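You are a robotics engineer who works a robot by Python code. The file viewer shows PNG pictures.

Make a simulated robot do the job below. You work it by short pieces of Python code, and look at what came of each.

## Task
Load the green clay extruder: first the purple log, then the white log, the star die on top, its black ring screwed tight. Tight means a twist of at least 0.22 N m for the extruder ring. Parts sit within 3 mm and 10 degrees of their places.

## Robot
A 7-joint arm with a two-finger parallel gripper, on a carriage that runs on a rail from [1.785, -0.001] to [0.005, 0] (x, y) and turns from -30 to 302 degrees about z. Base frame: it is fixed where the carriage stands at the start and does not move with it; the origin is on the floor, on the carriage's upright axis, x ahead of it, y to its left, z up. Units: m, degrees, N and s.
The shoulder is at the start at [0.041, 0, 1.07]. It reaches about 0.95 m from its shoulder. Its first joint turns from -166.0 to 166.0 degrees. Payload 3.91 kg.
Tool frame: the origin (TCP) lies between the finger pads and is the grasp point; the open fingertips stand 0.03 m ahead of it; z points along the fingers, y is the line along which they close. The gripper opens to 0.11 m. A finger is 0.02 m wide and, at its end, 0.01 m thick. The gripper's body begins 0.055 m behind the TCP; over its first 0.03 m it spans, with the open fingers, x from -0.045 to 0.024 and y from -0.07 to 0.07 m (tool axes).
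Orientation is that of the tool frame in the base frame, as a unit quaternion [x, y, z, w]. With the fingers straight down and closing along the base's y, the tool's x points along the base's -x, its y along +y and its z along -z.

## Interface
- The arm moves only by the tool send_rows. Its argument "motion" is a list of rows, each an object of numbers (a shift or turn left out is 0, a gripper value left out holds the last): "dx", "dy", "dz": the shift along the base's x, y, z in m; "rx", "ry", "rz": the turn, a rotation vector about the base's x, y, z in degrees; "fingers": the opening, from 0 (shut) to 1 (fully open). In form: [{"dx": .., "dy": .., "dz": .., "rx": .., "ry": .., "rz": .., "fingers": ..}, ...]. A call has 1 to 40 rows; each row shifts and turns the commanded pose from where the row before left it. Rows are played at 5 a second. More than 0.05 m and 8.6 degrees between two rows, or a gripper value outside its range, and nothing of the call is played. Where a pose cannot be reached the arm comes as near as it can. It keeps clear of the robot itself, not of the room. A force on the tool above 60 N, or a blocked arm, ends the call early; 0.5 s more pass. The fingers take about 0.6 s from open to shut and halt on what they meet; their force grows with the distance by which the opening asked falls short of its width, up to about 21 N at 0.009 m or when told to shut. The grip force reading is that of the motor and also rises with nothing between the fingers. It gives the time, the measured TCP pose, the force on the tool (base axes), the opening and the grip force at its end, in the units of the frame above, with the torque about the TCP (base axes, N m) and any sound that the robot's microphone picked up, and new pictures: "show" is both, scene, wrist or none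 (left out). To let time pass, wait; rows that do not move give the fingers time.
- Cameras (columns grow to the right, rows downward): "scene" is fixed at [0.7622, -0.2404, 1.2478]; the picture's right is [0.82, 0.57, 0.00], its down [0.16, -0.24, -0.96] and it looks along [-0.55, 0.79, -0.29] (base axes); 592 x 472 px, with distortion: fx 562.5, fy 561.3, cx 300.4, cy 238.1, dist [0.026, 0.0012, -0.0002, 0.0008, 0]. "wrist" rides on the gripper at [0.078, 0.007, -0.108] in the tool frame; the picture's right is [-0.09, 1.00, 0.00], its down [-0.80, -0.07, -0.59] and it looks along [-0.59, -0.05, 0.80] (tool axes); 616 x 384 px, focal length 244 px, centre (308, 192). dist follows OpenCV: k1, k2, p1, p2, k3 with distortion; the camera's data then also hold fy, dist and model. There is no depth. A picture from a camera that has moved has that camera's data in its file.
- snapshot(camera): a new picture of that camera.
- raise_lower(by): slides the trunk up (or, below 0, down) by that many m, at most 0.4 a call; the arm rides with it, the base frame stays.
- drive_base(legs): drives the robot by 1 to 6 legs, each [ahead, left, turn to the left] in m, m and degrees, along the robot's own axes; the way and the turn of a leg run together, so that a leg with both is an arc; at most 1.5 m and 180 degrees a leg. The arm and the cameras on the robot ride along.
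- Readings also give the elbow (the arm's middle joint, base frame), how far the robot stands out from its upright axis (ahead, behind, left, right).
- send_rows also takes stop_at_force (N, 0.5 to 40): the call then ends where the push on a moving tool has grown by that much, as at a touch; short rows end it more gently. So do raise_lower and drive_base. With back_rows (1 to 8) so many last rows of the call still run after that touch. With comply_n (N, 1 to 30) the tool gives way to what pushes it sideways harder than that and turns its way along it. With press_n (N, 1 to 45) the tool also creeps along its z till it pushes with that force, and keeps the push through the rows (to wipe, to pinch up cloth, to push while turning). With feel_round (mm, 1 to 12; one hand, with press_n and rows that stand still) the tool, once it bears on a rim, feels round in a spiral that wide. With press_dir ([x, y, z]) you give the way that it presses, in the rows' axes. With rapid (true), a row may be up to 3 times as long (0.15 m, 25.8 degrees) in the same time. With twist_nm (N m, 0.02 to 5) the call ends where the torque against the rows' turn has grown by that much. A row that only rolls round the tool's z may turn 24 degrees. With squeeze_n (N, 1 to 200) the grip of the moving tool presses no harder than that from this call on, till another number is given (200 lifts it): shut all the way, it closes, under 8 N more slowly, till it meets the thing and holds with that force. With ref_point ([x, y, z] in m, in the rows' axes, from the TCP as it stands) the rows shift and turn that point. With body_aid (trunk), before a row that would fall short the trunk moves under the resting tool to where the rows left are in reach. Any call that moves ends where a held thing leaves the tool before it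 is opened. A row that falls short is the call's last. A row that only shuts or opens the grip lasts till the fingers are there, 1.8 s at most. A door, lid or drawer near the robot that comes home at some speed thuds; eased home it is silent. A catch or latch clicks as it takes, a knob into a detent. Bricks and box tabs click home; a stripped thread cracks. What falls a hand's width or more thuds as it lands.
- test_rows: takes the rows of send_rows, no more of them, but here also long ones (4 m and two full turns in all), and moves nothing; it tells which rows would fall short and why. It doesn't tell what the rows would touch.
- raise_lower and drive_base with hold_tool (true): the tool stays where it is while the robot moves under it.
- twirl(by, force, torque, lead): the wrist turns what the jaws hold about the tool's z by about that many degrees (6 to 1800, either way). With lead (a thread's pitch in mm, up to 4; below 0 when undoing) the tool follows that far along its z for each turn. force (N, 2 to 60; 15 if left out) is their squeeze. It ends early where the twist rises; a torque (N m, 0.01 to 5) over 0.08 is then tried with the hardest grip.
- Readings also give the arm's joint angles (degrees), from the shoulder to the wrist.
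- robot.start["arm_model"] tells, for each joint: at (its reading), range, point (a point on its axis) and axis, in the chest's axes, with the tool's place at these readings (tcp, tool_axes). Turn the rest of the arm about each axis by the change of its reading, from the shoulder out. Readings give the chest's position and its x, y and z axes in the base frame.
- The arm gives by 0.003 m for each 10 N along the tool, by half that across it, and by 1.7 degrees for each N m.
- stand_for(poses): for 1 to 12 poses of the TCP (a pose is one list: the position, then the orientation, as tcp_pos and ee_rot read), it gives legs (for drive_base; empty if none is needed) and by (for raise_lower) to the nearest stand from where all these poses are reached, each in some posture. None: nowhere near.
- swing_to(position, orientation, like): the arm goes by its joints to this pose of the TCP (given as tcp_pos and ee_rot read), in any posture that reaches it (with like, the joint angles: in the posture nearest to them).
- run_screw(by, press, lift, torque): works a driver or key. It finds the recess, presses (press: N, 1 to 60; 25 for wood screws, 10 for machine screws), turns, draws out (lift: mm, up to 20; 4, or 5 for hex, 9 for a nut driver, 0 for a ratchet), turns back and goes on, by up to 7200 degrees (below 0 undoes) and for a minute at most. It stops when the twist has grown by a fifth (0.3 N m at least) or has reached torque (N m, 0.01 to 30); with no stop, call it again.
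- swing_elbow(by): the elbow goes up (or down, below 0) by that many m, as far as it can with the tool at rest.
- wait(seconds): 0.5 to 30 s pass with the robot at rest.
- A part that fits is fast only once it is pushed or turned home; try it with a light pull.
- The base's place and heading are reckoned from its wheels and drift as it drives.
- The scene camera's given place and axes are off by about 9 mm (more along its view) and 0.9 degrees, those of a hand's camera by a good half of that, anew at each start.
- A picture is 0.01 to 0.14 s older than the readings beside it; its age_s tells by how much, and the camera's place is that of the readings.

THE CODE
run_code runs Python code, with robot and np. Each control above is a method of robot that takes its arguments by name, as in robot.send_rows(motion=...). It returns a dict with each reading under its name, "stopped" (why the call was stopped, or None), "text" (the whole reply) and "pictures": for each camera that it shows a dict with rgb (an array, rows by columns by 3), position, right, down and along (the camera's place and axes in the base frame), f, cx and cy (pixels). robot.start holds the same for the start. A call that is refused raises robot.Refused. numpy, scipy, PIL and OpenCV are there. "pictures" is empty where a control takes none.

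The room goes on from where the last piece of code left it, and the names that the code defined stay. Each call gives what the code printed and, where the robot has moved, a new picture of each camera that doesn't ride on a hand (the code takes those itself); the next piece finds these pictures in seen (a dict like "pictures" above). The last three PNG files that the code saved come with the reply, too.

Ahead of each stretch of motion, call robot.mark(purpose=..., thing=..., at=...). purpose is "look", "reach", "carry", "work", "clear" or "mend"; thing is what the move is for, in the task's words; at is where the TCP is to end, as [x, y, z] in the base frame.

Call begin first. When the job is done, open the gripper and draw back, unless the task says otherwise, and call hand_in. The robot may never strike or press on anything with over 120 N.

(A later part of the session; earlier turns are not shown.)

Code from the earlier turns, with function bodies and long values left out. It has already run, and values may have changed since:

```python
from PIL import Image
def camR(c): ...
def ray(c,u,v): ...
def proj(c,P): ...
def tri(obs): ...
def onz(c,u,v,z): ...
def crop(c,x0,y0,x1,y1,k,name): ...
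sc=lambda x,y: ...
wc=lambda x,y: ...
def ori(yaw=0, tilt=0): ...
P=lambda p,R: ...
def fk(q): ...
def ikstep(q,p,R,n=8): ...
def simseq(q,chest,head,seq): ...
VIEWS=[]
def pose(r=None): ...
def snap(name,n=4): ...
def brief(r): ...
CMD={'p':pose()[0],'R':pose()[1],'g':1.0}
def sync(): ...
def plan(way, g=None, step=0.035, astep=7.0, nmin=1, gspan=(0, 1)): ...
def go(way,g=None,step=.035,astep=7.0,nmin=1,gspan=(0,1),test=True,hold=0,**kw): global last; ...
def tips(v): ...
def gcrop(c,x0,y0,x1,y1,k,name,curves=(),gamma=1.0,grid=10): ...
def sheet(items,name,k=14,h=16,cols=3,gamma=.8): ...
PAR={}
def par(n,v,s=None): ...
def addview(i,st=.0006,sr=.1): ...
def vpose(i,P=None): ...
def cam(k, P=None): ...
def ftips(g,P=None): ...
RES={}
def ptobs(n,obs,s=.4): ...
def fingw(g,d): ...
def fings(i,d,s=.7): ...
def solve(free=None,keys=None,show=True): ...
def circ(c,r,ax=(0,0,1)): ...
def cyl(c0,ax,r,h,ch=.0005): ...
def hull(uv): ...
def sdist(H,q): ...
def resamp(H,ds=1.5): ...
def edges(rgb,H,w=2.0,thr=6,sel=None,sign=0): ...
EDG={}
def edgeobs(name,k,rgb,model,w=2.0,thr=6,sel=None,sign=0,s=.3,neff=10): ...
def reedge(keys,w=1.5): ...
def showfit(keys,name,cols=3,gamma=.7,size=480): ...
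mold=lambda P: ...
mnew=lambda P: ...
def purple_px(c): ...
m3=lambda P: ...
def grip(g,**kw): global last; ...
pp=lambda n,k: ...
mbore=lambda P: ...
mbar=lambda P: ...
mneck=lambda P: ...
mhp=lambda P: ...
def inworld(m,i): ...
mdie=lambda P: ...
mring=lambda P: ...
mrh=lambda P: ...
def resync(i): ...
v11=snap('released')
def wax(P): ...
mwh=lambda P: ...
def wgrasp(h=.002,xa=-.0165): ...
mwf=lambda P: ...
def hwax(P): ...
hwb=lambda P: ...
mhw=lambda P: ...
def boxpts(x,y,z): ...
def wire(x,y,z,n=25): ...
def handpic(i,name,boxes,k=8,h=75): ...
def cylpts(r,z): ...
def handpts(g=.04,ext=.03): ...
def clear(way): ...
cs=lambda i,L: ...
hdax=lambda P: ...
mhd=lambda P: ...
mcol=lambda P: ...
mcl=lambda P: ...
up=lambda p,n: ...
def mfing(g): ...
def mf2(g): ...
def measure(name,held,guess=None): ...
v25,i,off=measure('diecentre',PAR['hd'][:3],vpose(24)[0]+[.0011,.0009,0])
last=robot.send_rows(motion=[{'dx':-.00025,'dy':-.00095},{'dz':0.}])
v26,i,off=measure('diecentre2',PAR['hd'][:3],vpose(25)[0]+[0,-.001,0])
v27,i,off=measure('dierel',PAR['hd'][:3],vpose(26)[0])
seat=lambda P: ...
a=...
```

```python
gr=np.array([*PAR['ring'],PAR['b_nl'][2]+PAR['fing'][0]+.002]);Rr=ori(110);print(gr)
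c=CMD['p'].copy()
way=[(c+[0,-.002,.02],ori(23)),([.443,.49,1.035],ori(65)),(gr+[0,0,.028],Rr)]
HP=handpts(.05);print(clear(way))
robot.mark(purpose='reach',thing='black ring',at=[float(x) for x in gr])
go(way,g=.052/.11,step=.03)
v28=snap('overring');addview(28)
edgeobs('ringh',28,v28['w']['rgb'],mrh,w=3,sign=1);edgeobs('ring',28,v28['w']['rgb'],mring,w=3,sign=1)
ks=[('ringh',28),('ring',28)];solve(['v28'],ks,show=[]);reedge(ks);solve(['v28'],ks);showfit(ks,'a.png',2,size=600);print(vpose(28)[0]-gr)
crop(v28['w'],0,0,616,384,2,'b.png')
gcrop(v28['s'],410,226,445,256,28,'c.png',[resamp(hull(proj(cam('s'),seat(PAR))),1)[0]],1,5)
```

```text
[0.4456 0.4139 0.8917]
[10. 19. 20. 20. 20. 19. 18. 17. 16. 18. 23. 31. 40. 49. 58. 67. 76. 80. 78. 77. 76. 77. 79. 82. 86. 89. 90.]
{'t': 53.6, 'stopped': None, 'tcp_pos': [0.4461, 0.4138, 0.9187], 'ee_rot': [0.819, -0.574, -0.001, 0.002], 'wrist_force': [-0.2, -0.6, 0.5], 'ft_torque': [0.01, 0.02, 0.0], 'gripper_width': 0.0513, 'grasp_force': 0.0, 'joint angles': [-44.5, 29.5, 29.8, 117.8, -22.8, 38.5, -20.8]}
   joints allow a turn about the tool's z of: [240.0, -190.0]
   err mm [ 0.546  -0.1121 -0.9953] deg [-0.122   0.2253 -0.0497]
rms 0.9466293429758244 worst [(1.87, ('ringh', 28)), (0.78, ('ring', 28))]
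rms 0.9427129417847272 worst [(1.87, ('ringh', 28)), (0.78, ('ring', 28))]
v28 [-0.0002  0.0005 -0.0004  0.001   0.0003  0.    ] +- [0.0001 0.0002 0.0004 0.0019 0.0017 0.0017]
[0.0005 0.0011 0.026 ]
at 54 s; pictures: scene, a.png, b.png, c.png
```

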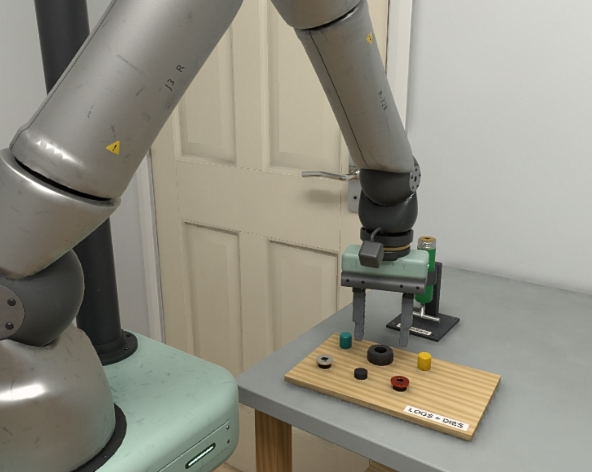

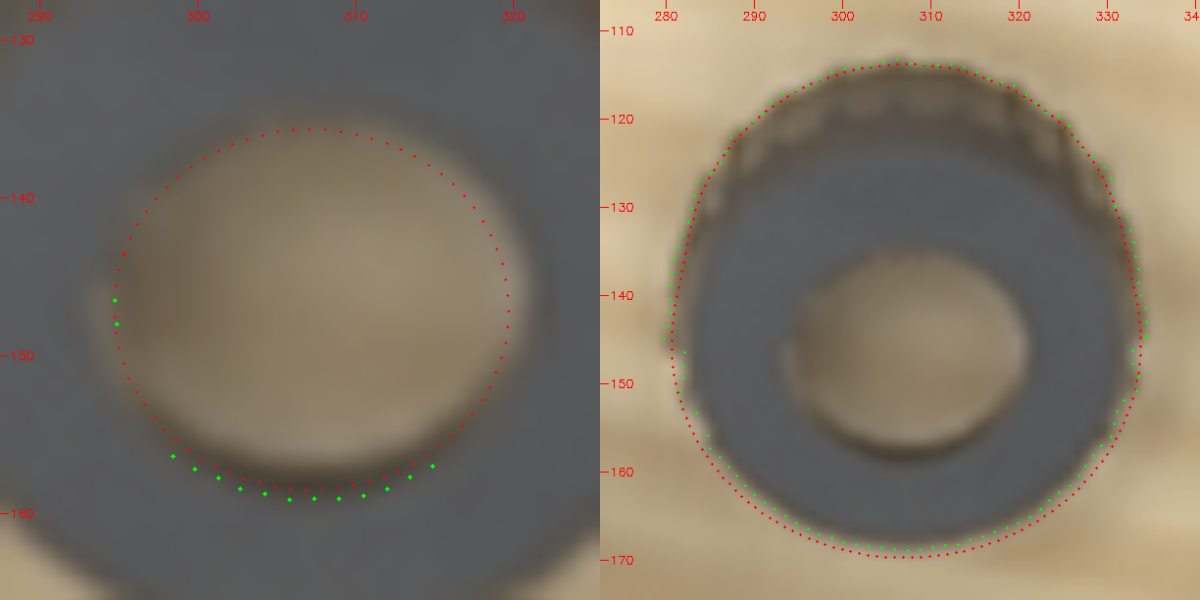

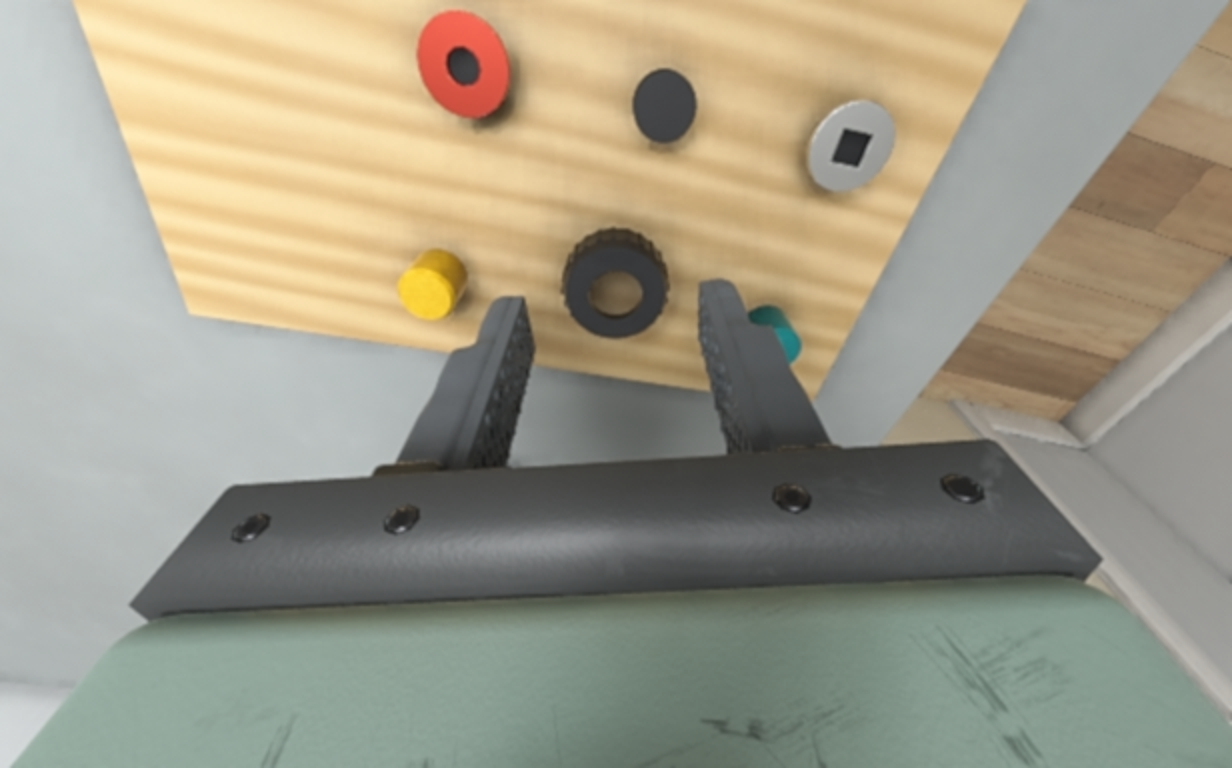

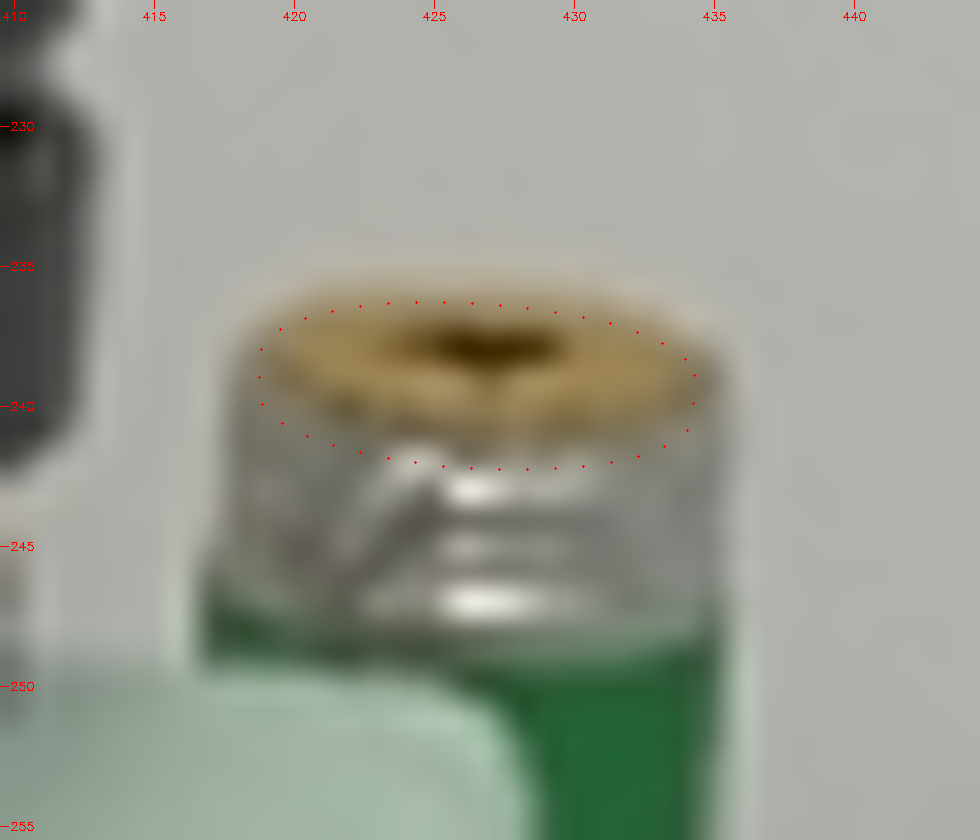

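```python
par('rg',[.018,.0172,.011,.015],[.0005,.0005,.002,.001])
def ringshape(c0,ax,P):
    r1,r2,h1,h=P['rg'];c0=np.array(c0);ax=np.array(ax,float)
    return np.vstack([circ(c0,r2,ax),circ(c0+.001*ax,r1,ax),circ(c0+h1*ax,r1,ax),circ(c0+(h-.0006)*ax,r2,ax),circ(c0+h*ax,r2-.0006,ax)])
mring=lambda P:ringshape([*P['ring'],P['b_nl'][2]],(0,0,1),P)
for k in [k for k in EDG if k[0]=='ring']: EDG[k]=(EDG[k][0],mring,*EDG[k][2:])
for k in [k for k in RES if k[0]=='ringh']: RES.pop(k)
rk=[k for k in EDG if k[0]=='ring'];reedge(rk)
ptobs('post',{28:wc(664,106.5)},.7);ptobs('grey',{28:wc(852,147.5)},.7);ptobs('red',{28:wc(463.5,65.5)},.7)
solve(show=['he','fing','b_nl','mouth','ring','rg','v28']);showfit(rk,'c.png',4,size=350)
resync(28);gr=np.array([*PAR['ring'],PAR['b_nl'][2]+PAR['fing'][0]+.0025]);print(gr,CMD['p'])
go([(gr,None)],g=.046/.11,step=.008)
v29=snap('atring');addview(29)
edgeobs('ring',29,v29['w']['rgb'],mring,w=3,sign=1);ks=[('ring',29)];solve(['v29'],ks,show=[]);reedge(ks);solve(['v29'],ks);showfit(ks,'a.png',1,size=800)
p,Rm=vpose(29);print('ring in tool',Rm.T@(np.array([*PAR['ring'],PAR['b_nl'][2]])-p)*1000)
```

```text
rms 0.4278630080466703 worst [(1.36, ('b_nr', 's')), (1.18, ('post', 0)), (1.1, ('post', 2)), (1.09, ('b_fl', 's')), (1.09, ('whitef', 12)), (1.0, ('col', 22))]
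he [-0.0048 -0.0001  0.0031  0.0011  0.0046 -0.0012] +- [0.0004 0.0003 0.0007 0.0012 0.0014 0.0012]
fing [0.0296 0.0096 0.0011] +- [0.0004 0.0001 0.0001]
b_nl [0.3604 0.3005 0.8602] +- [0.0004 0.0004 0.0005]
mouth [0.4403 0.5698 0.9992] +- [0.0002 0.0002 0.0005]
ring [0.4457 0.4138] +- [0.0002 0.0003]
rg [0.0182 0.0168 0.0112 0.0152] +- [0.0001 0.0002 0.0004 0.0003]
v28 [ 0.0001 -0.0001  0.0004 -0.0001 -0.     -0.0002] +- [0.0003 0.0003 0.0004 0.0017 0.0017 0.0016]
cmd offset [ 0.7425  0.5274 -1.1017] [-0.1098  0.1964 -0.0113]
[0.4457 0.4138 0.8924] [0.4463 0.4144 0.9186]
{'t': 54.9, 'stopped': None, 'tcp_pos': [0.4461, 0.4126, 0.8938], 'ee_rot': [0.819, -0.574, 0.0, 0.002], 'wrist_force': [0.2, -0.3, 0.1], 'ft_torque': [-0.06, 0.0, 0.0], 'gripper_width': 0.048, 'grasp_force': 0.0, 'joint angles': [-46.3, 32.3, 27.6, 118.6, -25.2, 35.1, -18.7]}
   joints allow a turn about the tool's z of: [240.0, -190.0]
   err mm [ 0.3673 -1.1545  1.4386] deg [-0.1877  0.1314 -0.0497]
rms 0.3177953946481799 worst [(0.28, ('ring', 29))]
rms 0.30697024609194745 worst [(0.27, ('ring', 29))]
v29 [-0.0009 -0.0001 -0.0006 -0.      0.0001  0.    ] +- [0.0001 0.0002 0.0004 0.0017 0.0017 0.0017]
ring in tool [-0.9017 -1.0603 31.796 ]
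at 55 s; pictures: scene, c.png, a.png
```

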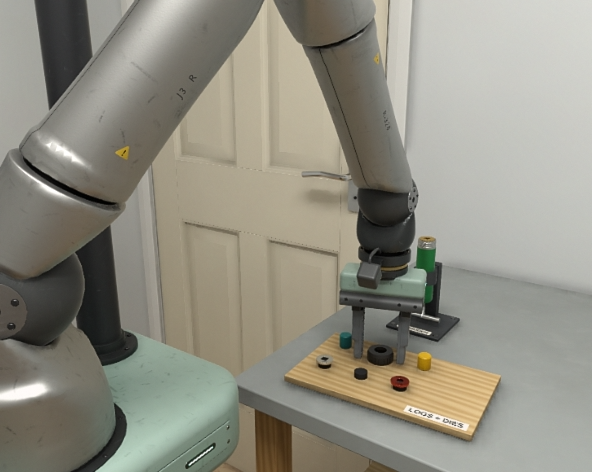

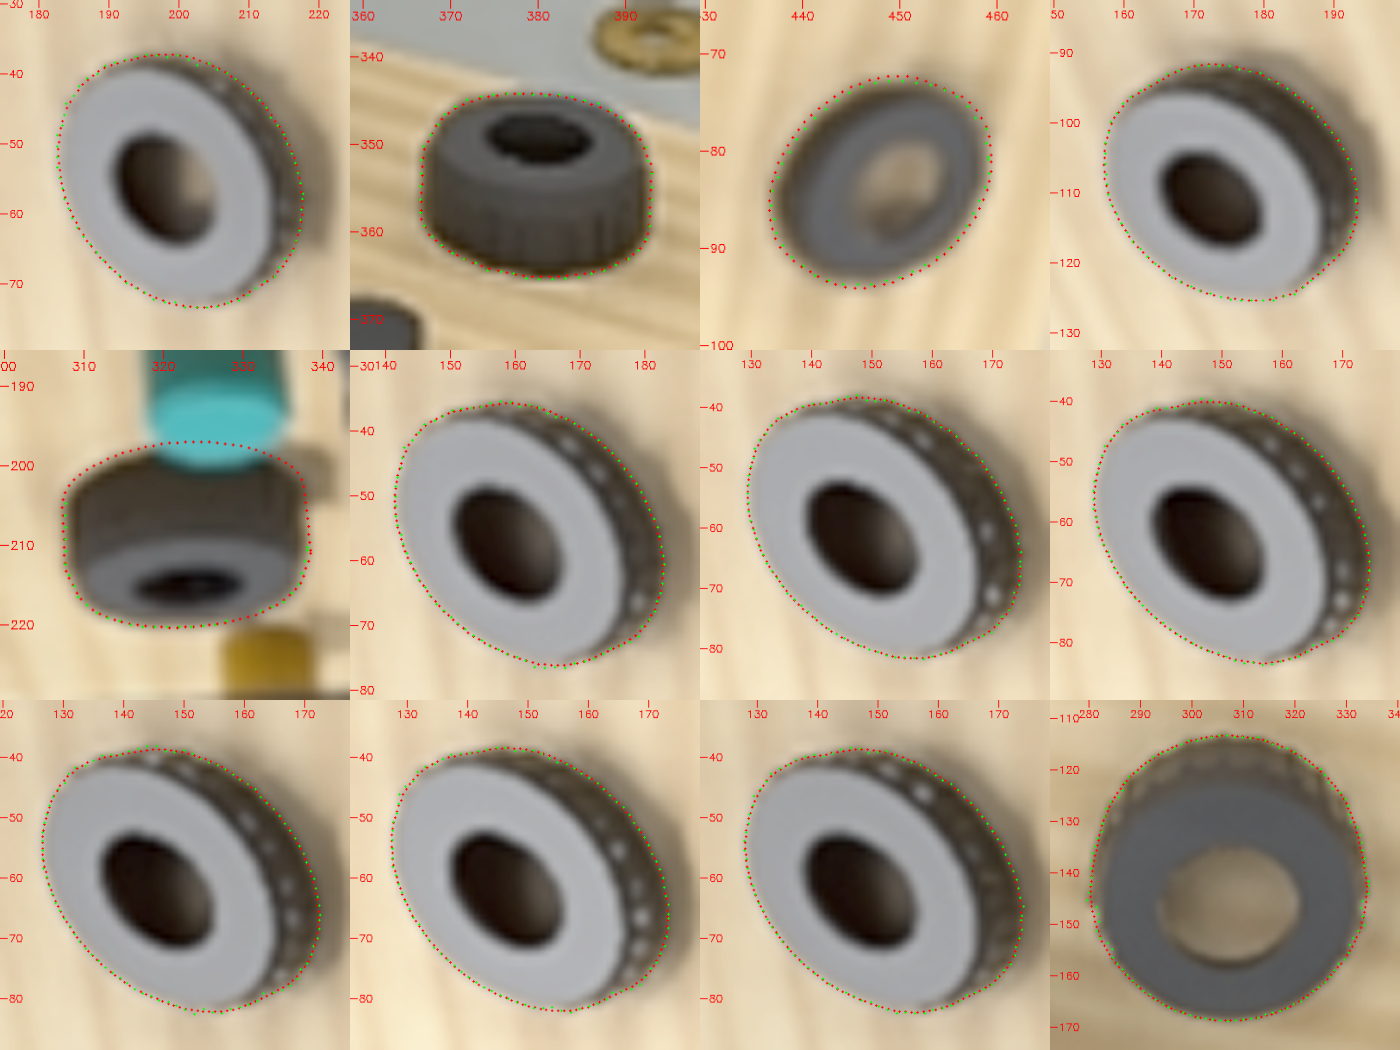

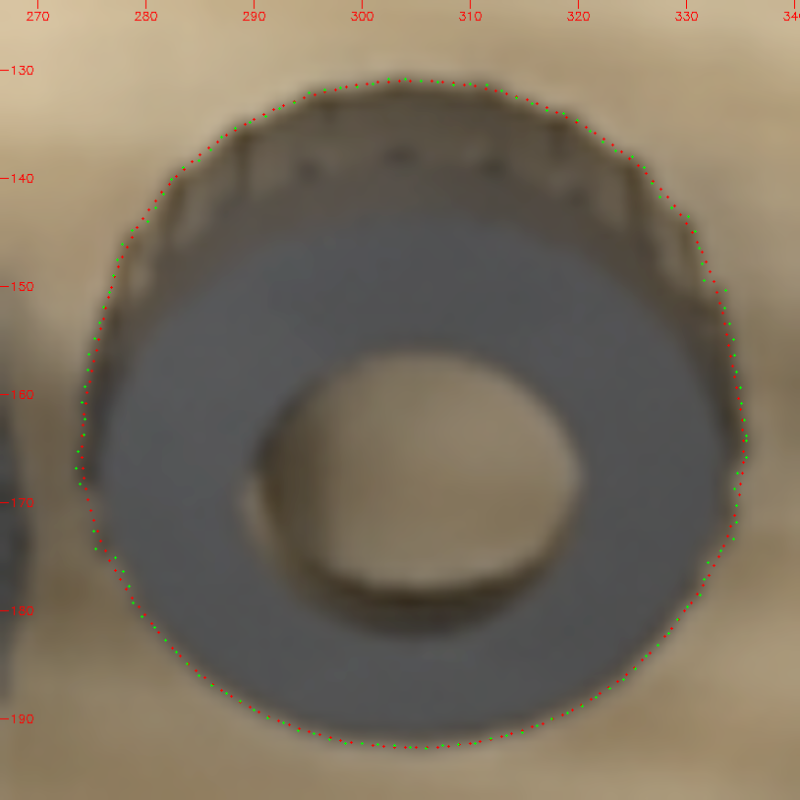

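```python
last=robot.send_rows(motion=[{'dx':.0006,'dy':.0011,'fingers':.042/.11},{'fingers':0.}],squeeze_n=15);brief(last);CMD['g']=0;CMD['p']=vpose(29)[0]+[.0006,.0011,0]
v30=snap('heldring');addview(30)
par('hr',[0,0,.0318],[.002,.001,.0005]);mhr=lambda P:ringshape(P['hr'],(0,0,-1),P)
edgeobs('hr','t',v30['w']['rgb'],mhr,w=3,sign=1,sel=lambda p,n:abs(n[1])>.5);ks=[('hr','t')];solve(['hr'],ks,show=[]);reedge(ks);solve(['hr'],ks);showfit(ks,'a.png',1,size=800)
Rs=ori(200);tr=PAR['mouth']-Rs.apply(PAR['hr']);c=CMD['p'].copy()
way=[(c+[0,.002,.04],ori(118)),([.443,.50,1.045],ori(165)),(tr+[0,0,.02],Rs)]
HP=np.vstack([handpts(.036),mhr(PAR)]);print(clear(way));go(way+[(tr+[0,0,-.012],Rs)],test='only')
```

```text
{'t': 56.1, 'stopped': None, 'tcp_pos': [0.4463, 0.4121, 0.8939], 'ee_rot': [0.819, -0.574, 0.0, 0.002], 'wrist_force': [-0.4, 0.5, 0.2], 'ft_torque': [-0.02, -0.01, -0.05], 'gripper_width': 0.0355, 'grasp_force': 12.5, 'joint angles': [-46.2, 32.2, 27.7, 118.5, -25.1, 35.2, -18.8]}
   joints allow a turn about the tool's z of: [240.0, -190.0]
rms 0.24336782529830822 worst [(0.23, ('hr', 't'))]
rms 0.23790571114774725 worst [(0.23, ('hr', 't'))]
hr [-0.0004  0.      0.0321] +- [0.0002 0.0001 0.0003]
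[88. 88. 89. 90. 89. 87. 83. 77. 74. 73. 74. 64. 54. 44. 36. 30. 25. 21. 19. 20. 19. 19. 19. 20. 20. 20. 20.]
NOT MOVED; test: 16 every row is in reach
at 56 s; pictures: scene, a.png
```

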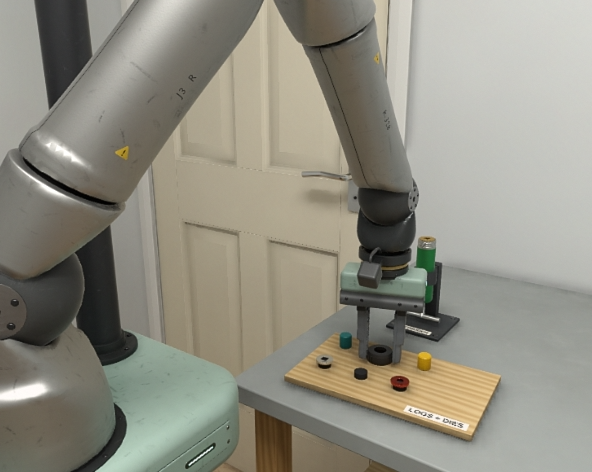

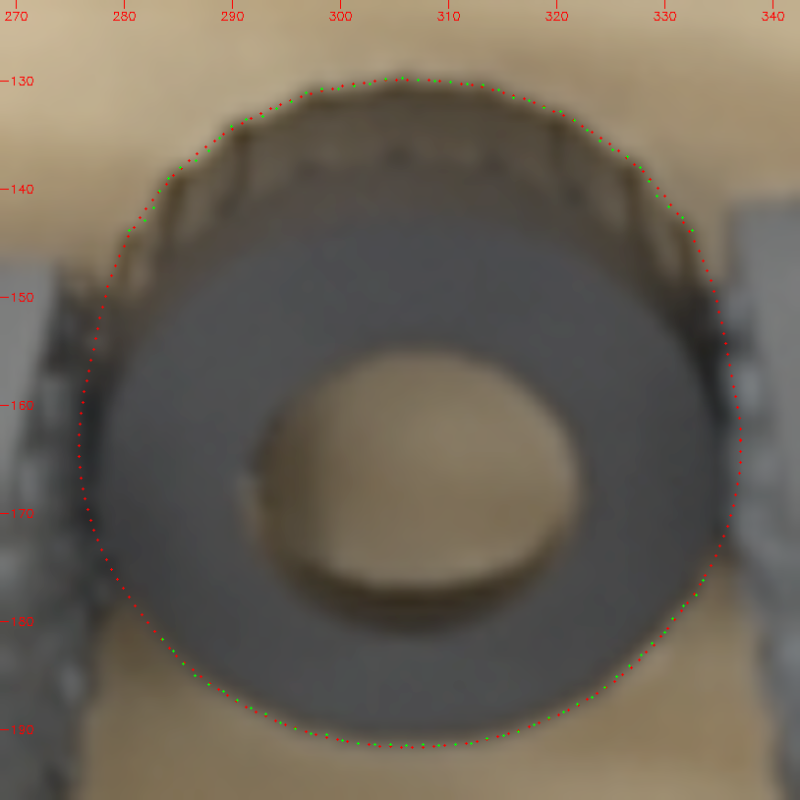

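```python
robot.mark(purpose='carry',thing='black ring',at=[float(x) for x in tr+[0,0,-.005]])
way[-1]=(tr+[0,0,.016],Rs)
go(way,step=.03)
v31=snap('ringover');addview(31)
edgeobs('cl',11,v11['w']['rgb'],mcl,w=4,sign=(.3,-1,.3),thr=2,sel=up)
gcrop(v31['w'],255,90,360,205,10,'a.png',[resamp(hull(proj(cam('t'),mhr(PAR))),1)[0],resamp(hull(proj(cam(31),mcol(PAR))),1)[0]],.9)
gcrop(v31['s'],400,205,455,260,18,'b.png',[resamp(hull(proj(cam('s'),inworld(mhr,31)(PAR))),1)[0]],1,5)
crop(v31['w'],0,0,616,384,2,'c.png')
```

```text
{'t': 59.7, 'stopped': None, 'tcp_pos': [0.4403, 0.5702, 1.05], 'ee_rot': [0.985, 0.172, -0.001, 0.002], 'wrist_force': [-0.2, 0.1, 0.4], 'ft_torque': [0.0, -0.04, 0.0], 'gripper_width': 0.0355, 'grasp_force': 12.3, 'joint angles': [-44.6, 44.0, 51.6, 78.9, -34.6, 73.7, -101.9]}
   joints allow a turn about the tool's z of: [310.0, -80.0]
   err mm [-0.4008  0.1664  2.7059] deg [-0.2456  0.0731 -0.1898]
at 60 s; pictures: scene, a.png, b.png, c.png
```

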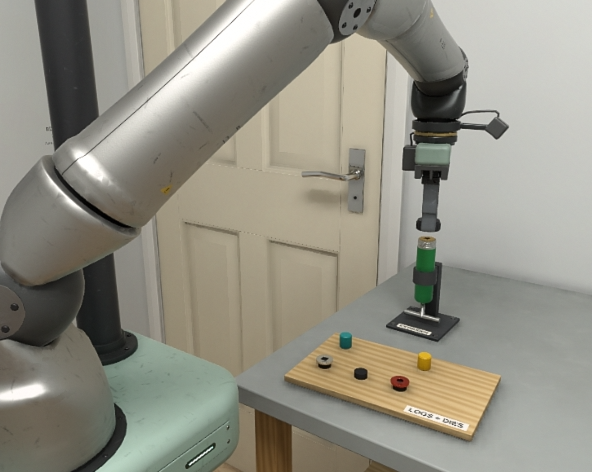

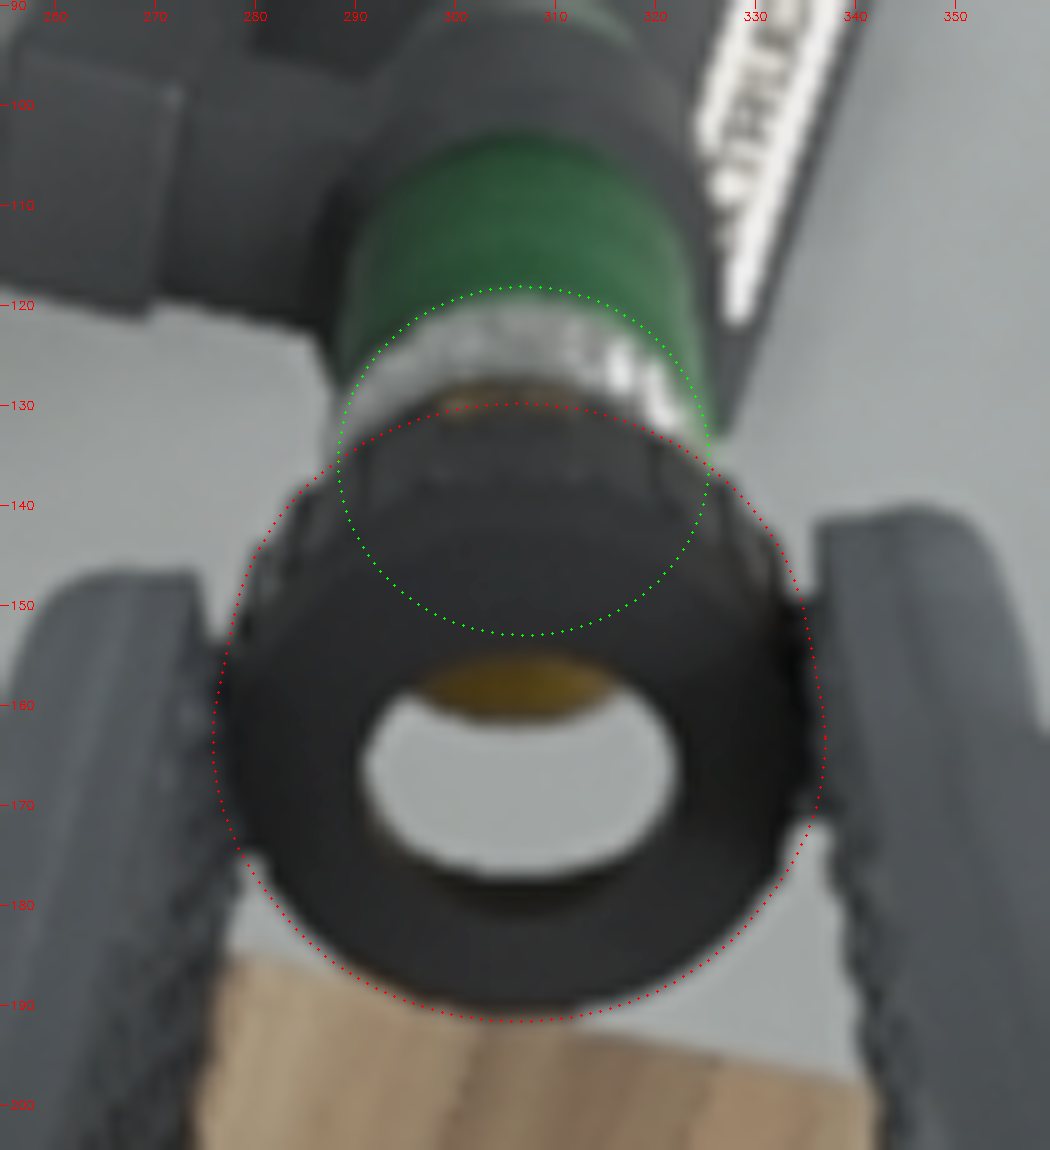

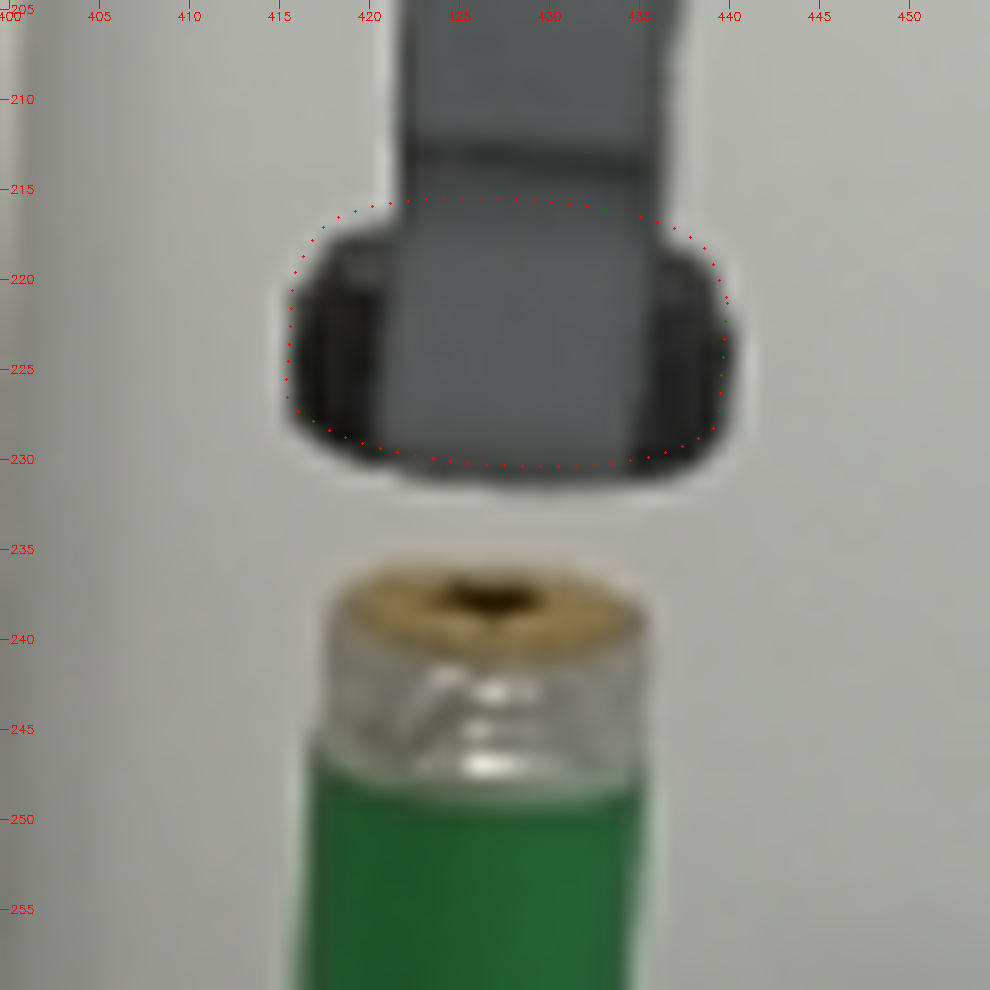

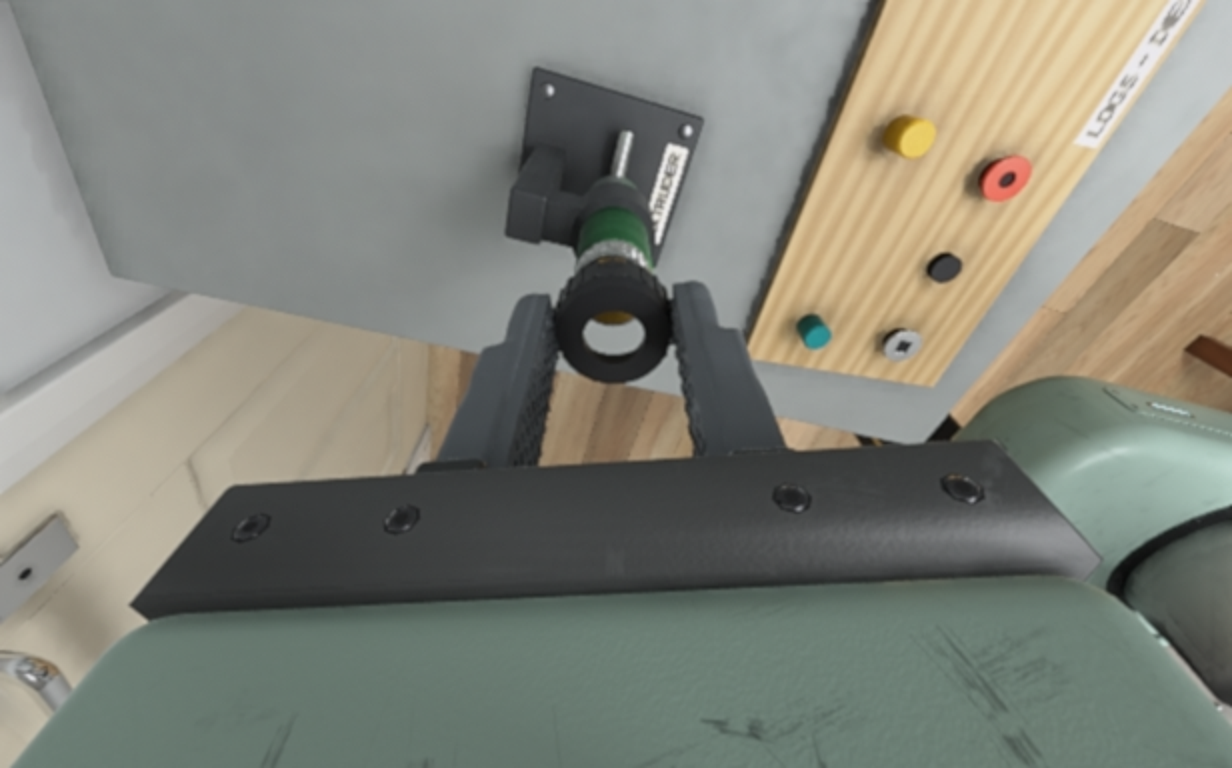

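```python
RES.pop(('cl',11),None);addview(31,.001,.12)
edgeobs('col',31,v31['w']['rgb'],mcol,w=2.5,sign=(-.6,0,-.4),sel=up)
edgeobs('hr31','s',v31['s']['rgb'],inworld(mhr,31),w=2.5,sign=1,sel=lambda p,n:p[0]<420 or p[0]>437)
edgeobs('hr2','t',v31['w']['rgb'],mhr,sign=1,sel=lambda p,n:n[1]>.5)
ptobs('post',{31:wc(945,268)},.8);ptobs('grey',{31:wc(904.5,345.5)},.7);ptobs('red',{31:wc(1008,179.5)},.7)
ks=[('col',31),('hr31','s'),('hr2','t')]
solve(['v31','hr'],ks+[('hr','t')],show=[]);reedge(ks);solve(show=['he','mouth','hr','v31']);showfit(ks,'a.png')
p,Rm=vpose(31);off=p+Rm@PAR['hr']-PAR['mouth'];print('ring - mouth mm',off*1000,'tool axes',Rm.T@off*1000,p,'z axis',Rm[:,2])
```

```text
rms 0.44899744402525593 worst [(0.73, ('col', 31)), (0.52, ('hr31', 's')), (0.37, ('hr2', 't')), (0.28, ('hr', 't'))]
rms 0.4252627591635313 worst [(1.38, ('b_nr', 's')), (1.17, ('post', 0)), (1.13, ('whitef', 12)), (1.06, ('post', 2)), (1.06, ('b_fl', 's')), (0.99, ('col', 22))]
he [-0.0046  0.0001  0.0028  0.0017  0.0038 -0.0011] +- [0.0004 0.0002 0.0006 0.0011 0.0013 0.0012]
mouth [0.4403 0.5699 0.9995] +- [0.0002 0.0002 0.0005]
hr [-0.0006  0.0001  0.0323] +- [0.0002 0.0001 0.0004]
v31 [ 0.0007 -0.0004 -0.0009  0.0002  0.0008 -0.0005] +- [0.0004 0.0003 0.0005 0.0018 0.002  0.0018]
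ring - mouth mm [ 0.517  -0.2268 16.8549] tool axes [  0.3597   0.4365 -16.8549] [0.4414 0.57   1.0486] z axis [-0.0018 -0.0037 -1.    ]
at 60 s; pictures: a.png
```

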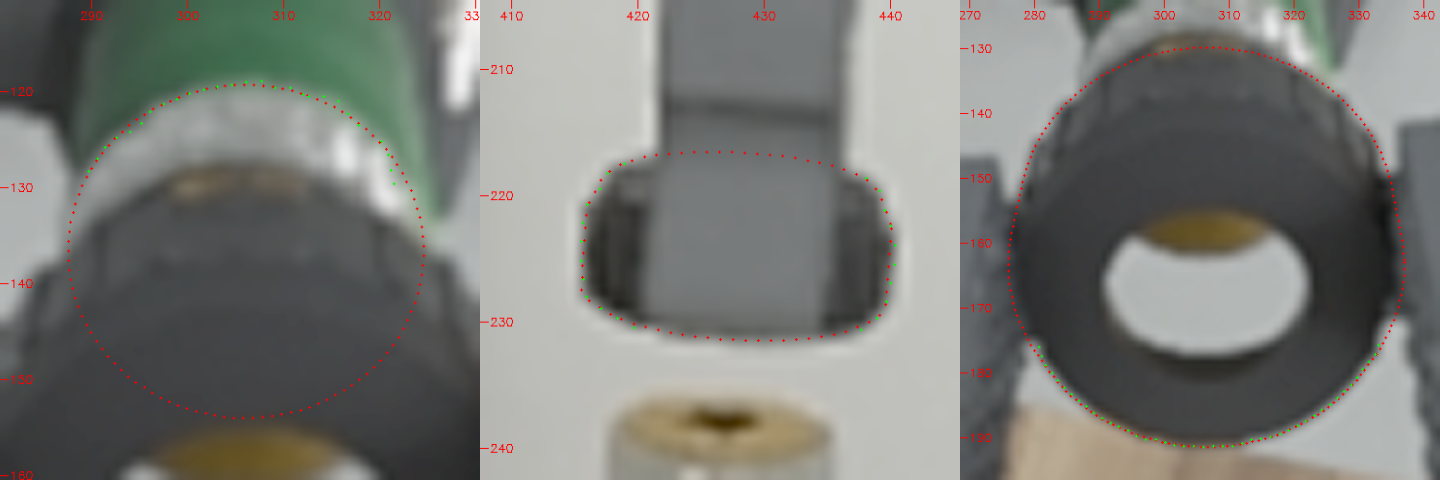

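```python
rows=[{'dx':-.0003,'dy':.0002,'dz':-.004},{'dx':-.0002,'dy':.0001,'dz':-.005},{'dz':-.004},{'dz':-.003}]+[{'dz':-.002}]*7
last=robot.send_rows(motion=rows,stop_at_force=3);brief(last)
def rmeasure(name,scene=True):
    v=snap(name);i=len(VIEWS)-1;addview(i,.001,.12);PAR['v%d'%i][2]=-.0007
    edgeobs('hr%d'%i,'s',v['s']['rgb'],inworld(mhr,i),w=2.5,sign=1,sel=lambda p,n:(p[0]<419.5 or p[0]>435.5) and n[1]<.6)
    ks=[('hr%d'%i,'s')];solve(['v%d'%i],ks,show=[]);reedge(ks);solve(['v%d'%i],ks)
    p,Rm=vpose(i);off=p+Rm@PAR['hr']-PAR['mouth'];print('ring - mouth mm',off*1000,p)
    gcrop(v['w'],255,90,360,205,10,'a.png',[resamp(hull(proj(cam('t'),mhr(PAR))),1)[0],resamp(hull(proj(cam(i),mcl(PAR))),1)[0]],.7)
    gcrop(v['s'],400,210,455,265,18,'b.png',[resamp(hull(proj(cam('s'),inworld(mhr,i)(PAR))),1)[0]],.9,5)
    return v,i
v32,i=rmeasure('ringon')
```

```text
{'t': 61.9, 'stopped': "stopped in row 9: the force on the tool changed by as much as was asked; the commanded pose now lies on the row's line, as far along as the tool got", 'tcp_pos': [0.4413, 0.5703, 1.0275], 'ee_rot': [0.985, 0.172, -0.001, 0.002], 'wrist_force': [0.7, -0.1, -0.3], 'ft_torque': [0.03, 0.02, 0.03], 'gripper_width': 0.0355, 'grasp_force': 12.5, 'joint angles': [-44.8, 45.1, 50.7, 80.6, -35.5, 71.1, -101.1]}
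   joints allow a turn about the tool's z of: [320.0, -80.0]
   stopped in row 9: the force on the tool changed by as much as was asked; the commanded pose now lies on the row's line, as far along as the tool got
rms 0.2984894922054028 worst [(0.27, ('hr32', 's'))]
rms 0.31089704047638017 worst [(0.3, ('hr32', 's'))]
v32 [ 0.0003 -0.     -0.0008  0.     -0.0001  0.    ] +- [0.0004 0.0009 0.0004 0.0021 0.0021 0.0021]
ring - mouth mm [-0.0109  0.0779 -5.2328] [0.4409 0.5703 1.0265]
at 62 s; pictures: scene, a.png, b.png
```

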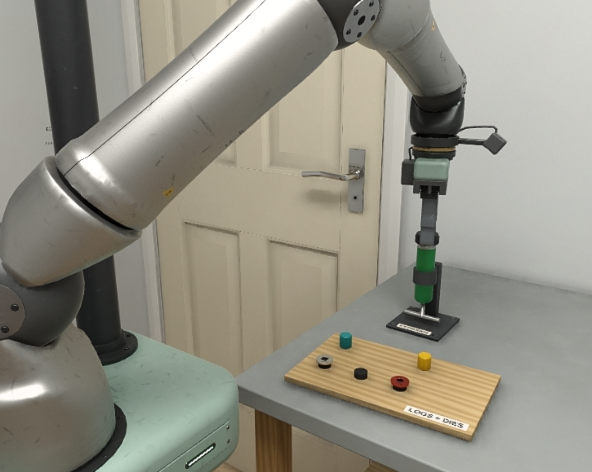

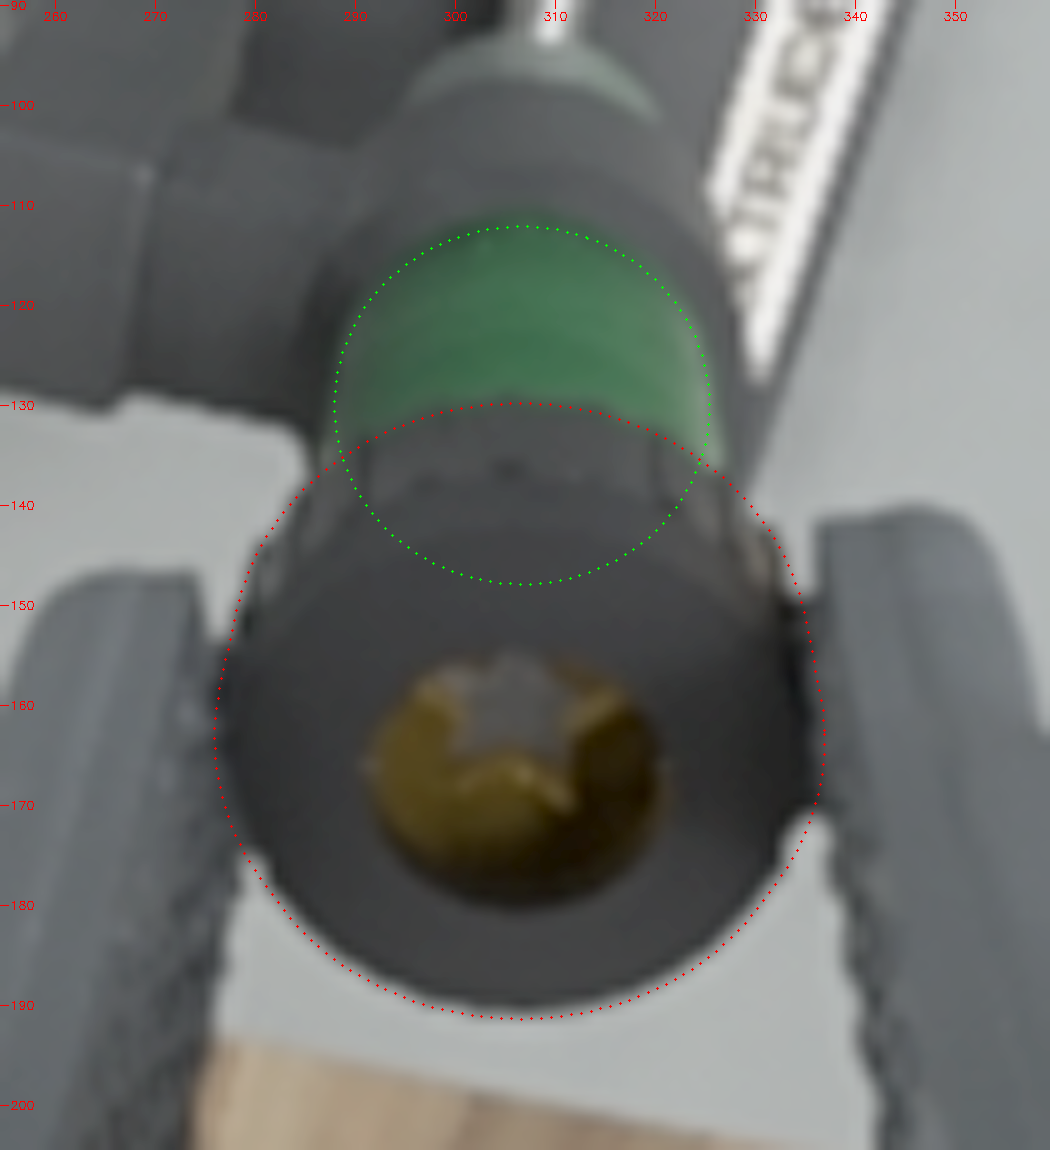

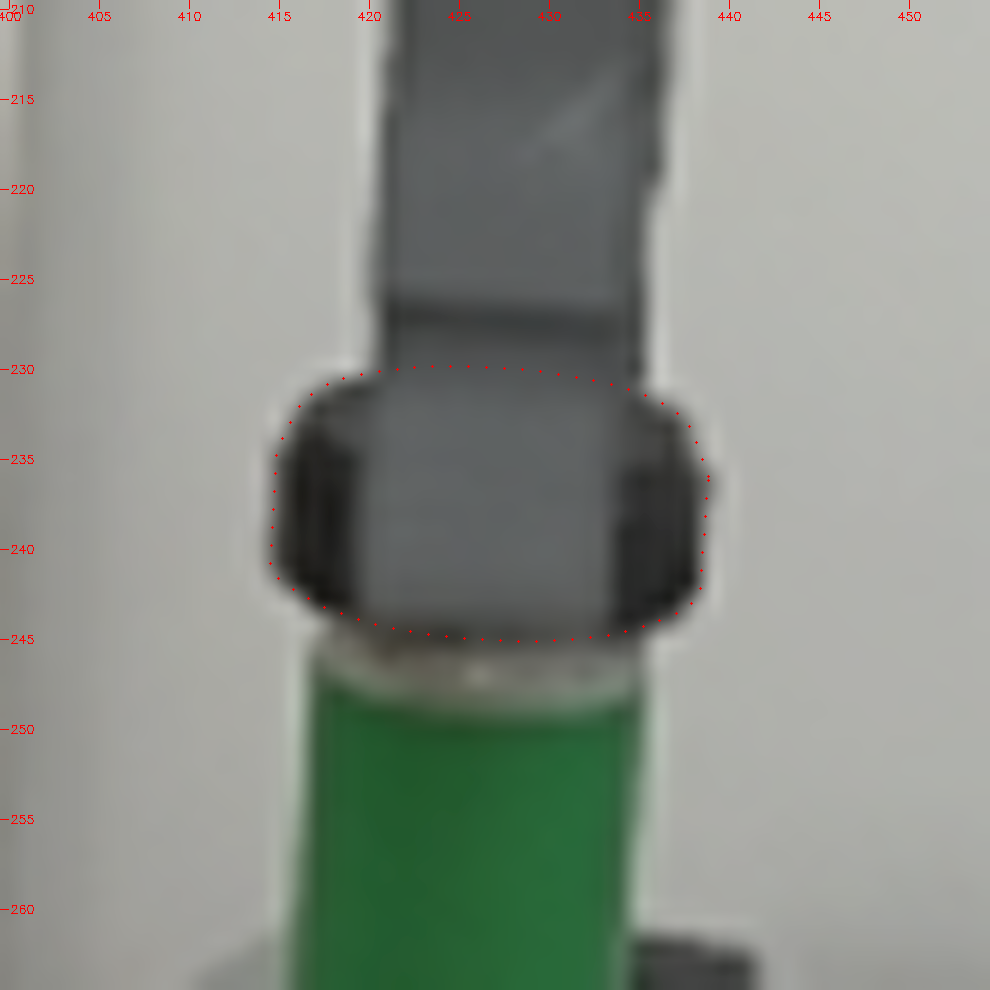

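```python
robot.mark(purpose='work',thing='black ring',at=[float(x) for x in (*PAR['mouth'][:2],1.020)])
p,Rm=vpose(32);ref=[float(x) for x in Rm@[PAR['hr'][0],0,0]]
rows=[{'rz':-a} for a in [6.,12.]+[20.]*13+[14.,8.]]
print(robot.test_rows(motion=rows)['text'])
try:
    last=robot.send_rows(motion=rows,press_n=4,twist_nm=.14,ref_point=ref);brief(last)
    v33,i=rmeasure('stroke1')
except robot.Refused as e: print('refused',e)
```

```text
every row is in reach
{'t': 65.7, 'stopped': None, 'tcp_pos': [0.4414, 0.5714, 1.0274], 'ee_rot': [0.766, 0.642, 0.001, 0.002], 'wrist_force': [1.2, -1.0, 3.0], 'ft_torque': [-0.03, 0.06, 0.06], 'gripper_width': 0.0355, 'grasp_force': 12.2, 'joint angles': [-85.2, 36.4, -15.2, 80.8, 9.6, 64.1, 168.6]}
   joints allow a turn about the tool's z of: [20.0, -360.0]
rms 1.9221577509307088 worst [(2.24, ('hr33', 's'))]
rms 1.525203798010269 worst [(1.69, ('hr33', 's'))]
v33 [-0.0025 -0.0003  0.0005 -0.0001 -0.     -0.    ] +- [0.0005 0.001  0.0005 0.0021 0.0021 0.0021]
ring - mouth mm [-2.201   0.4156 -4.6379] [0.438  0.571  1.0271]
at 66 s; pictures: scene, a.png, b.png
```

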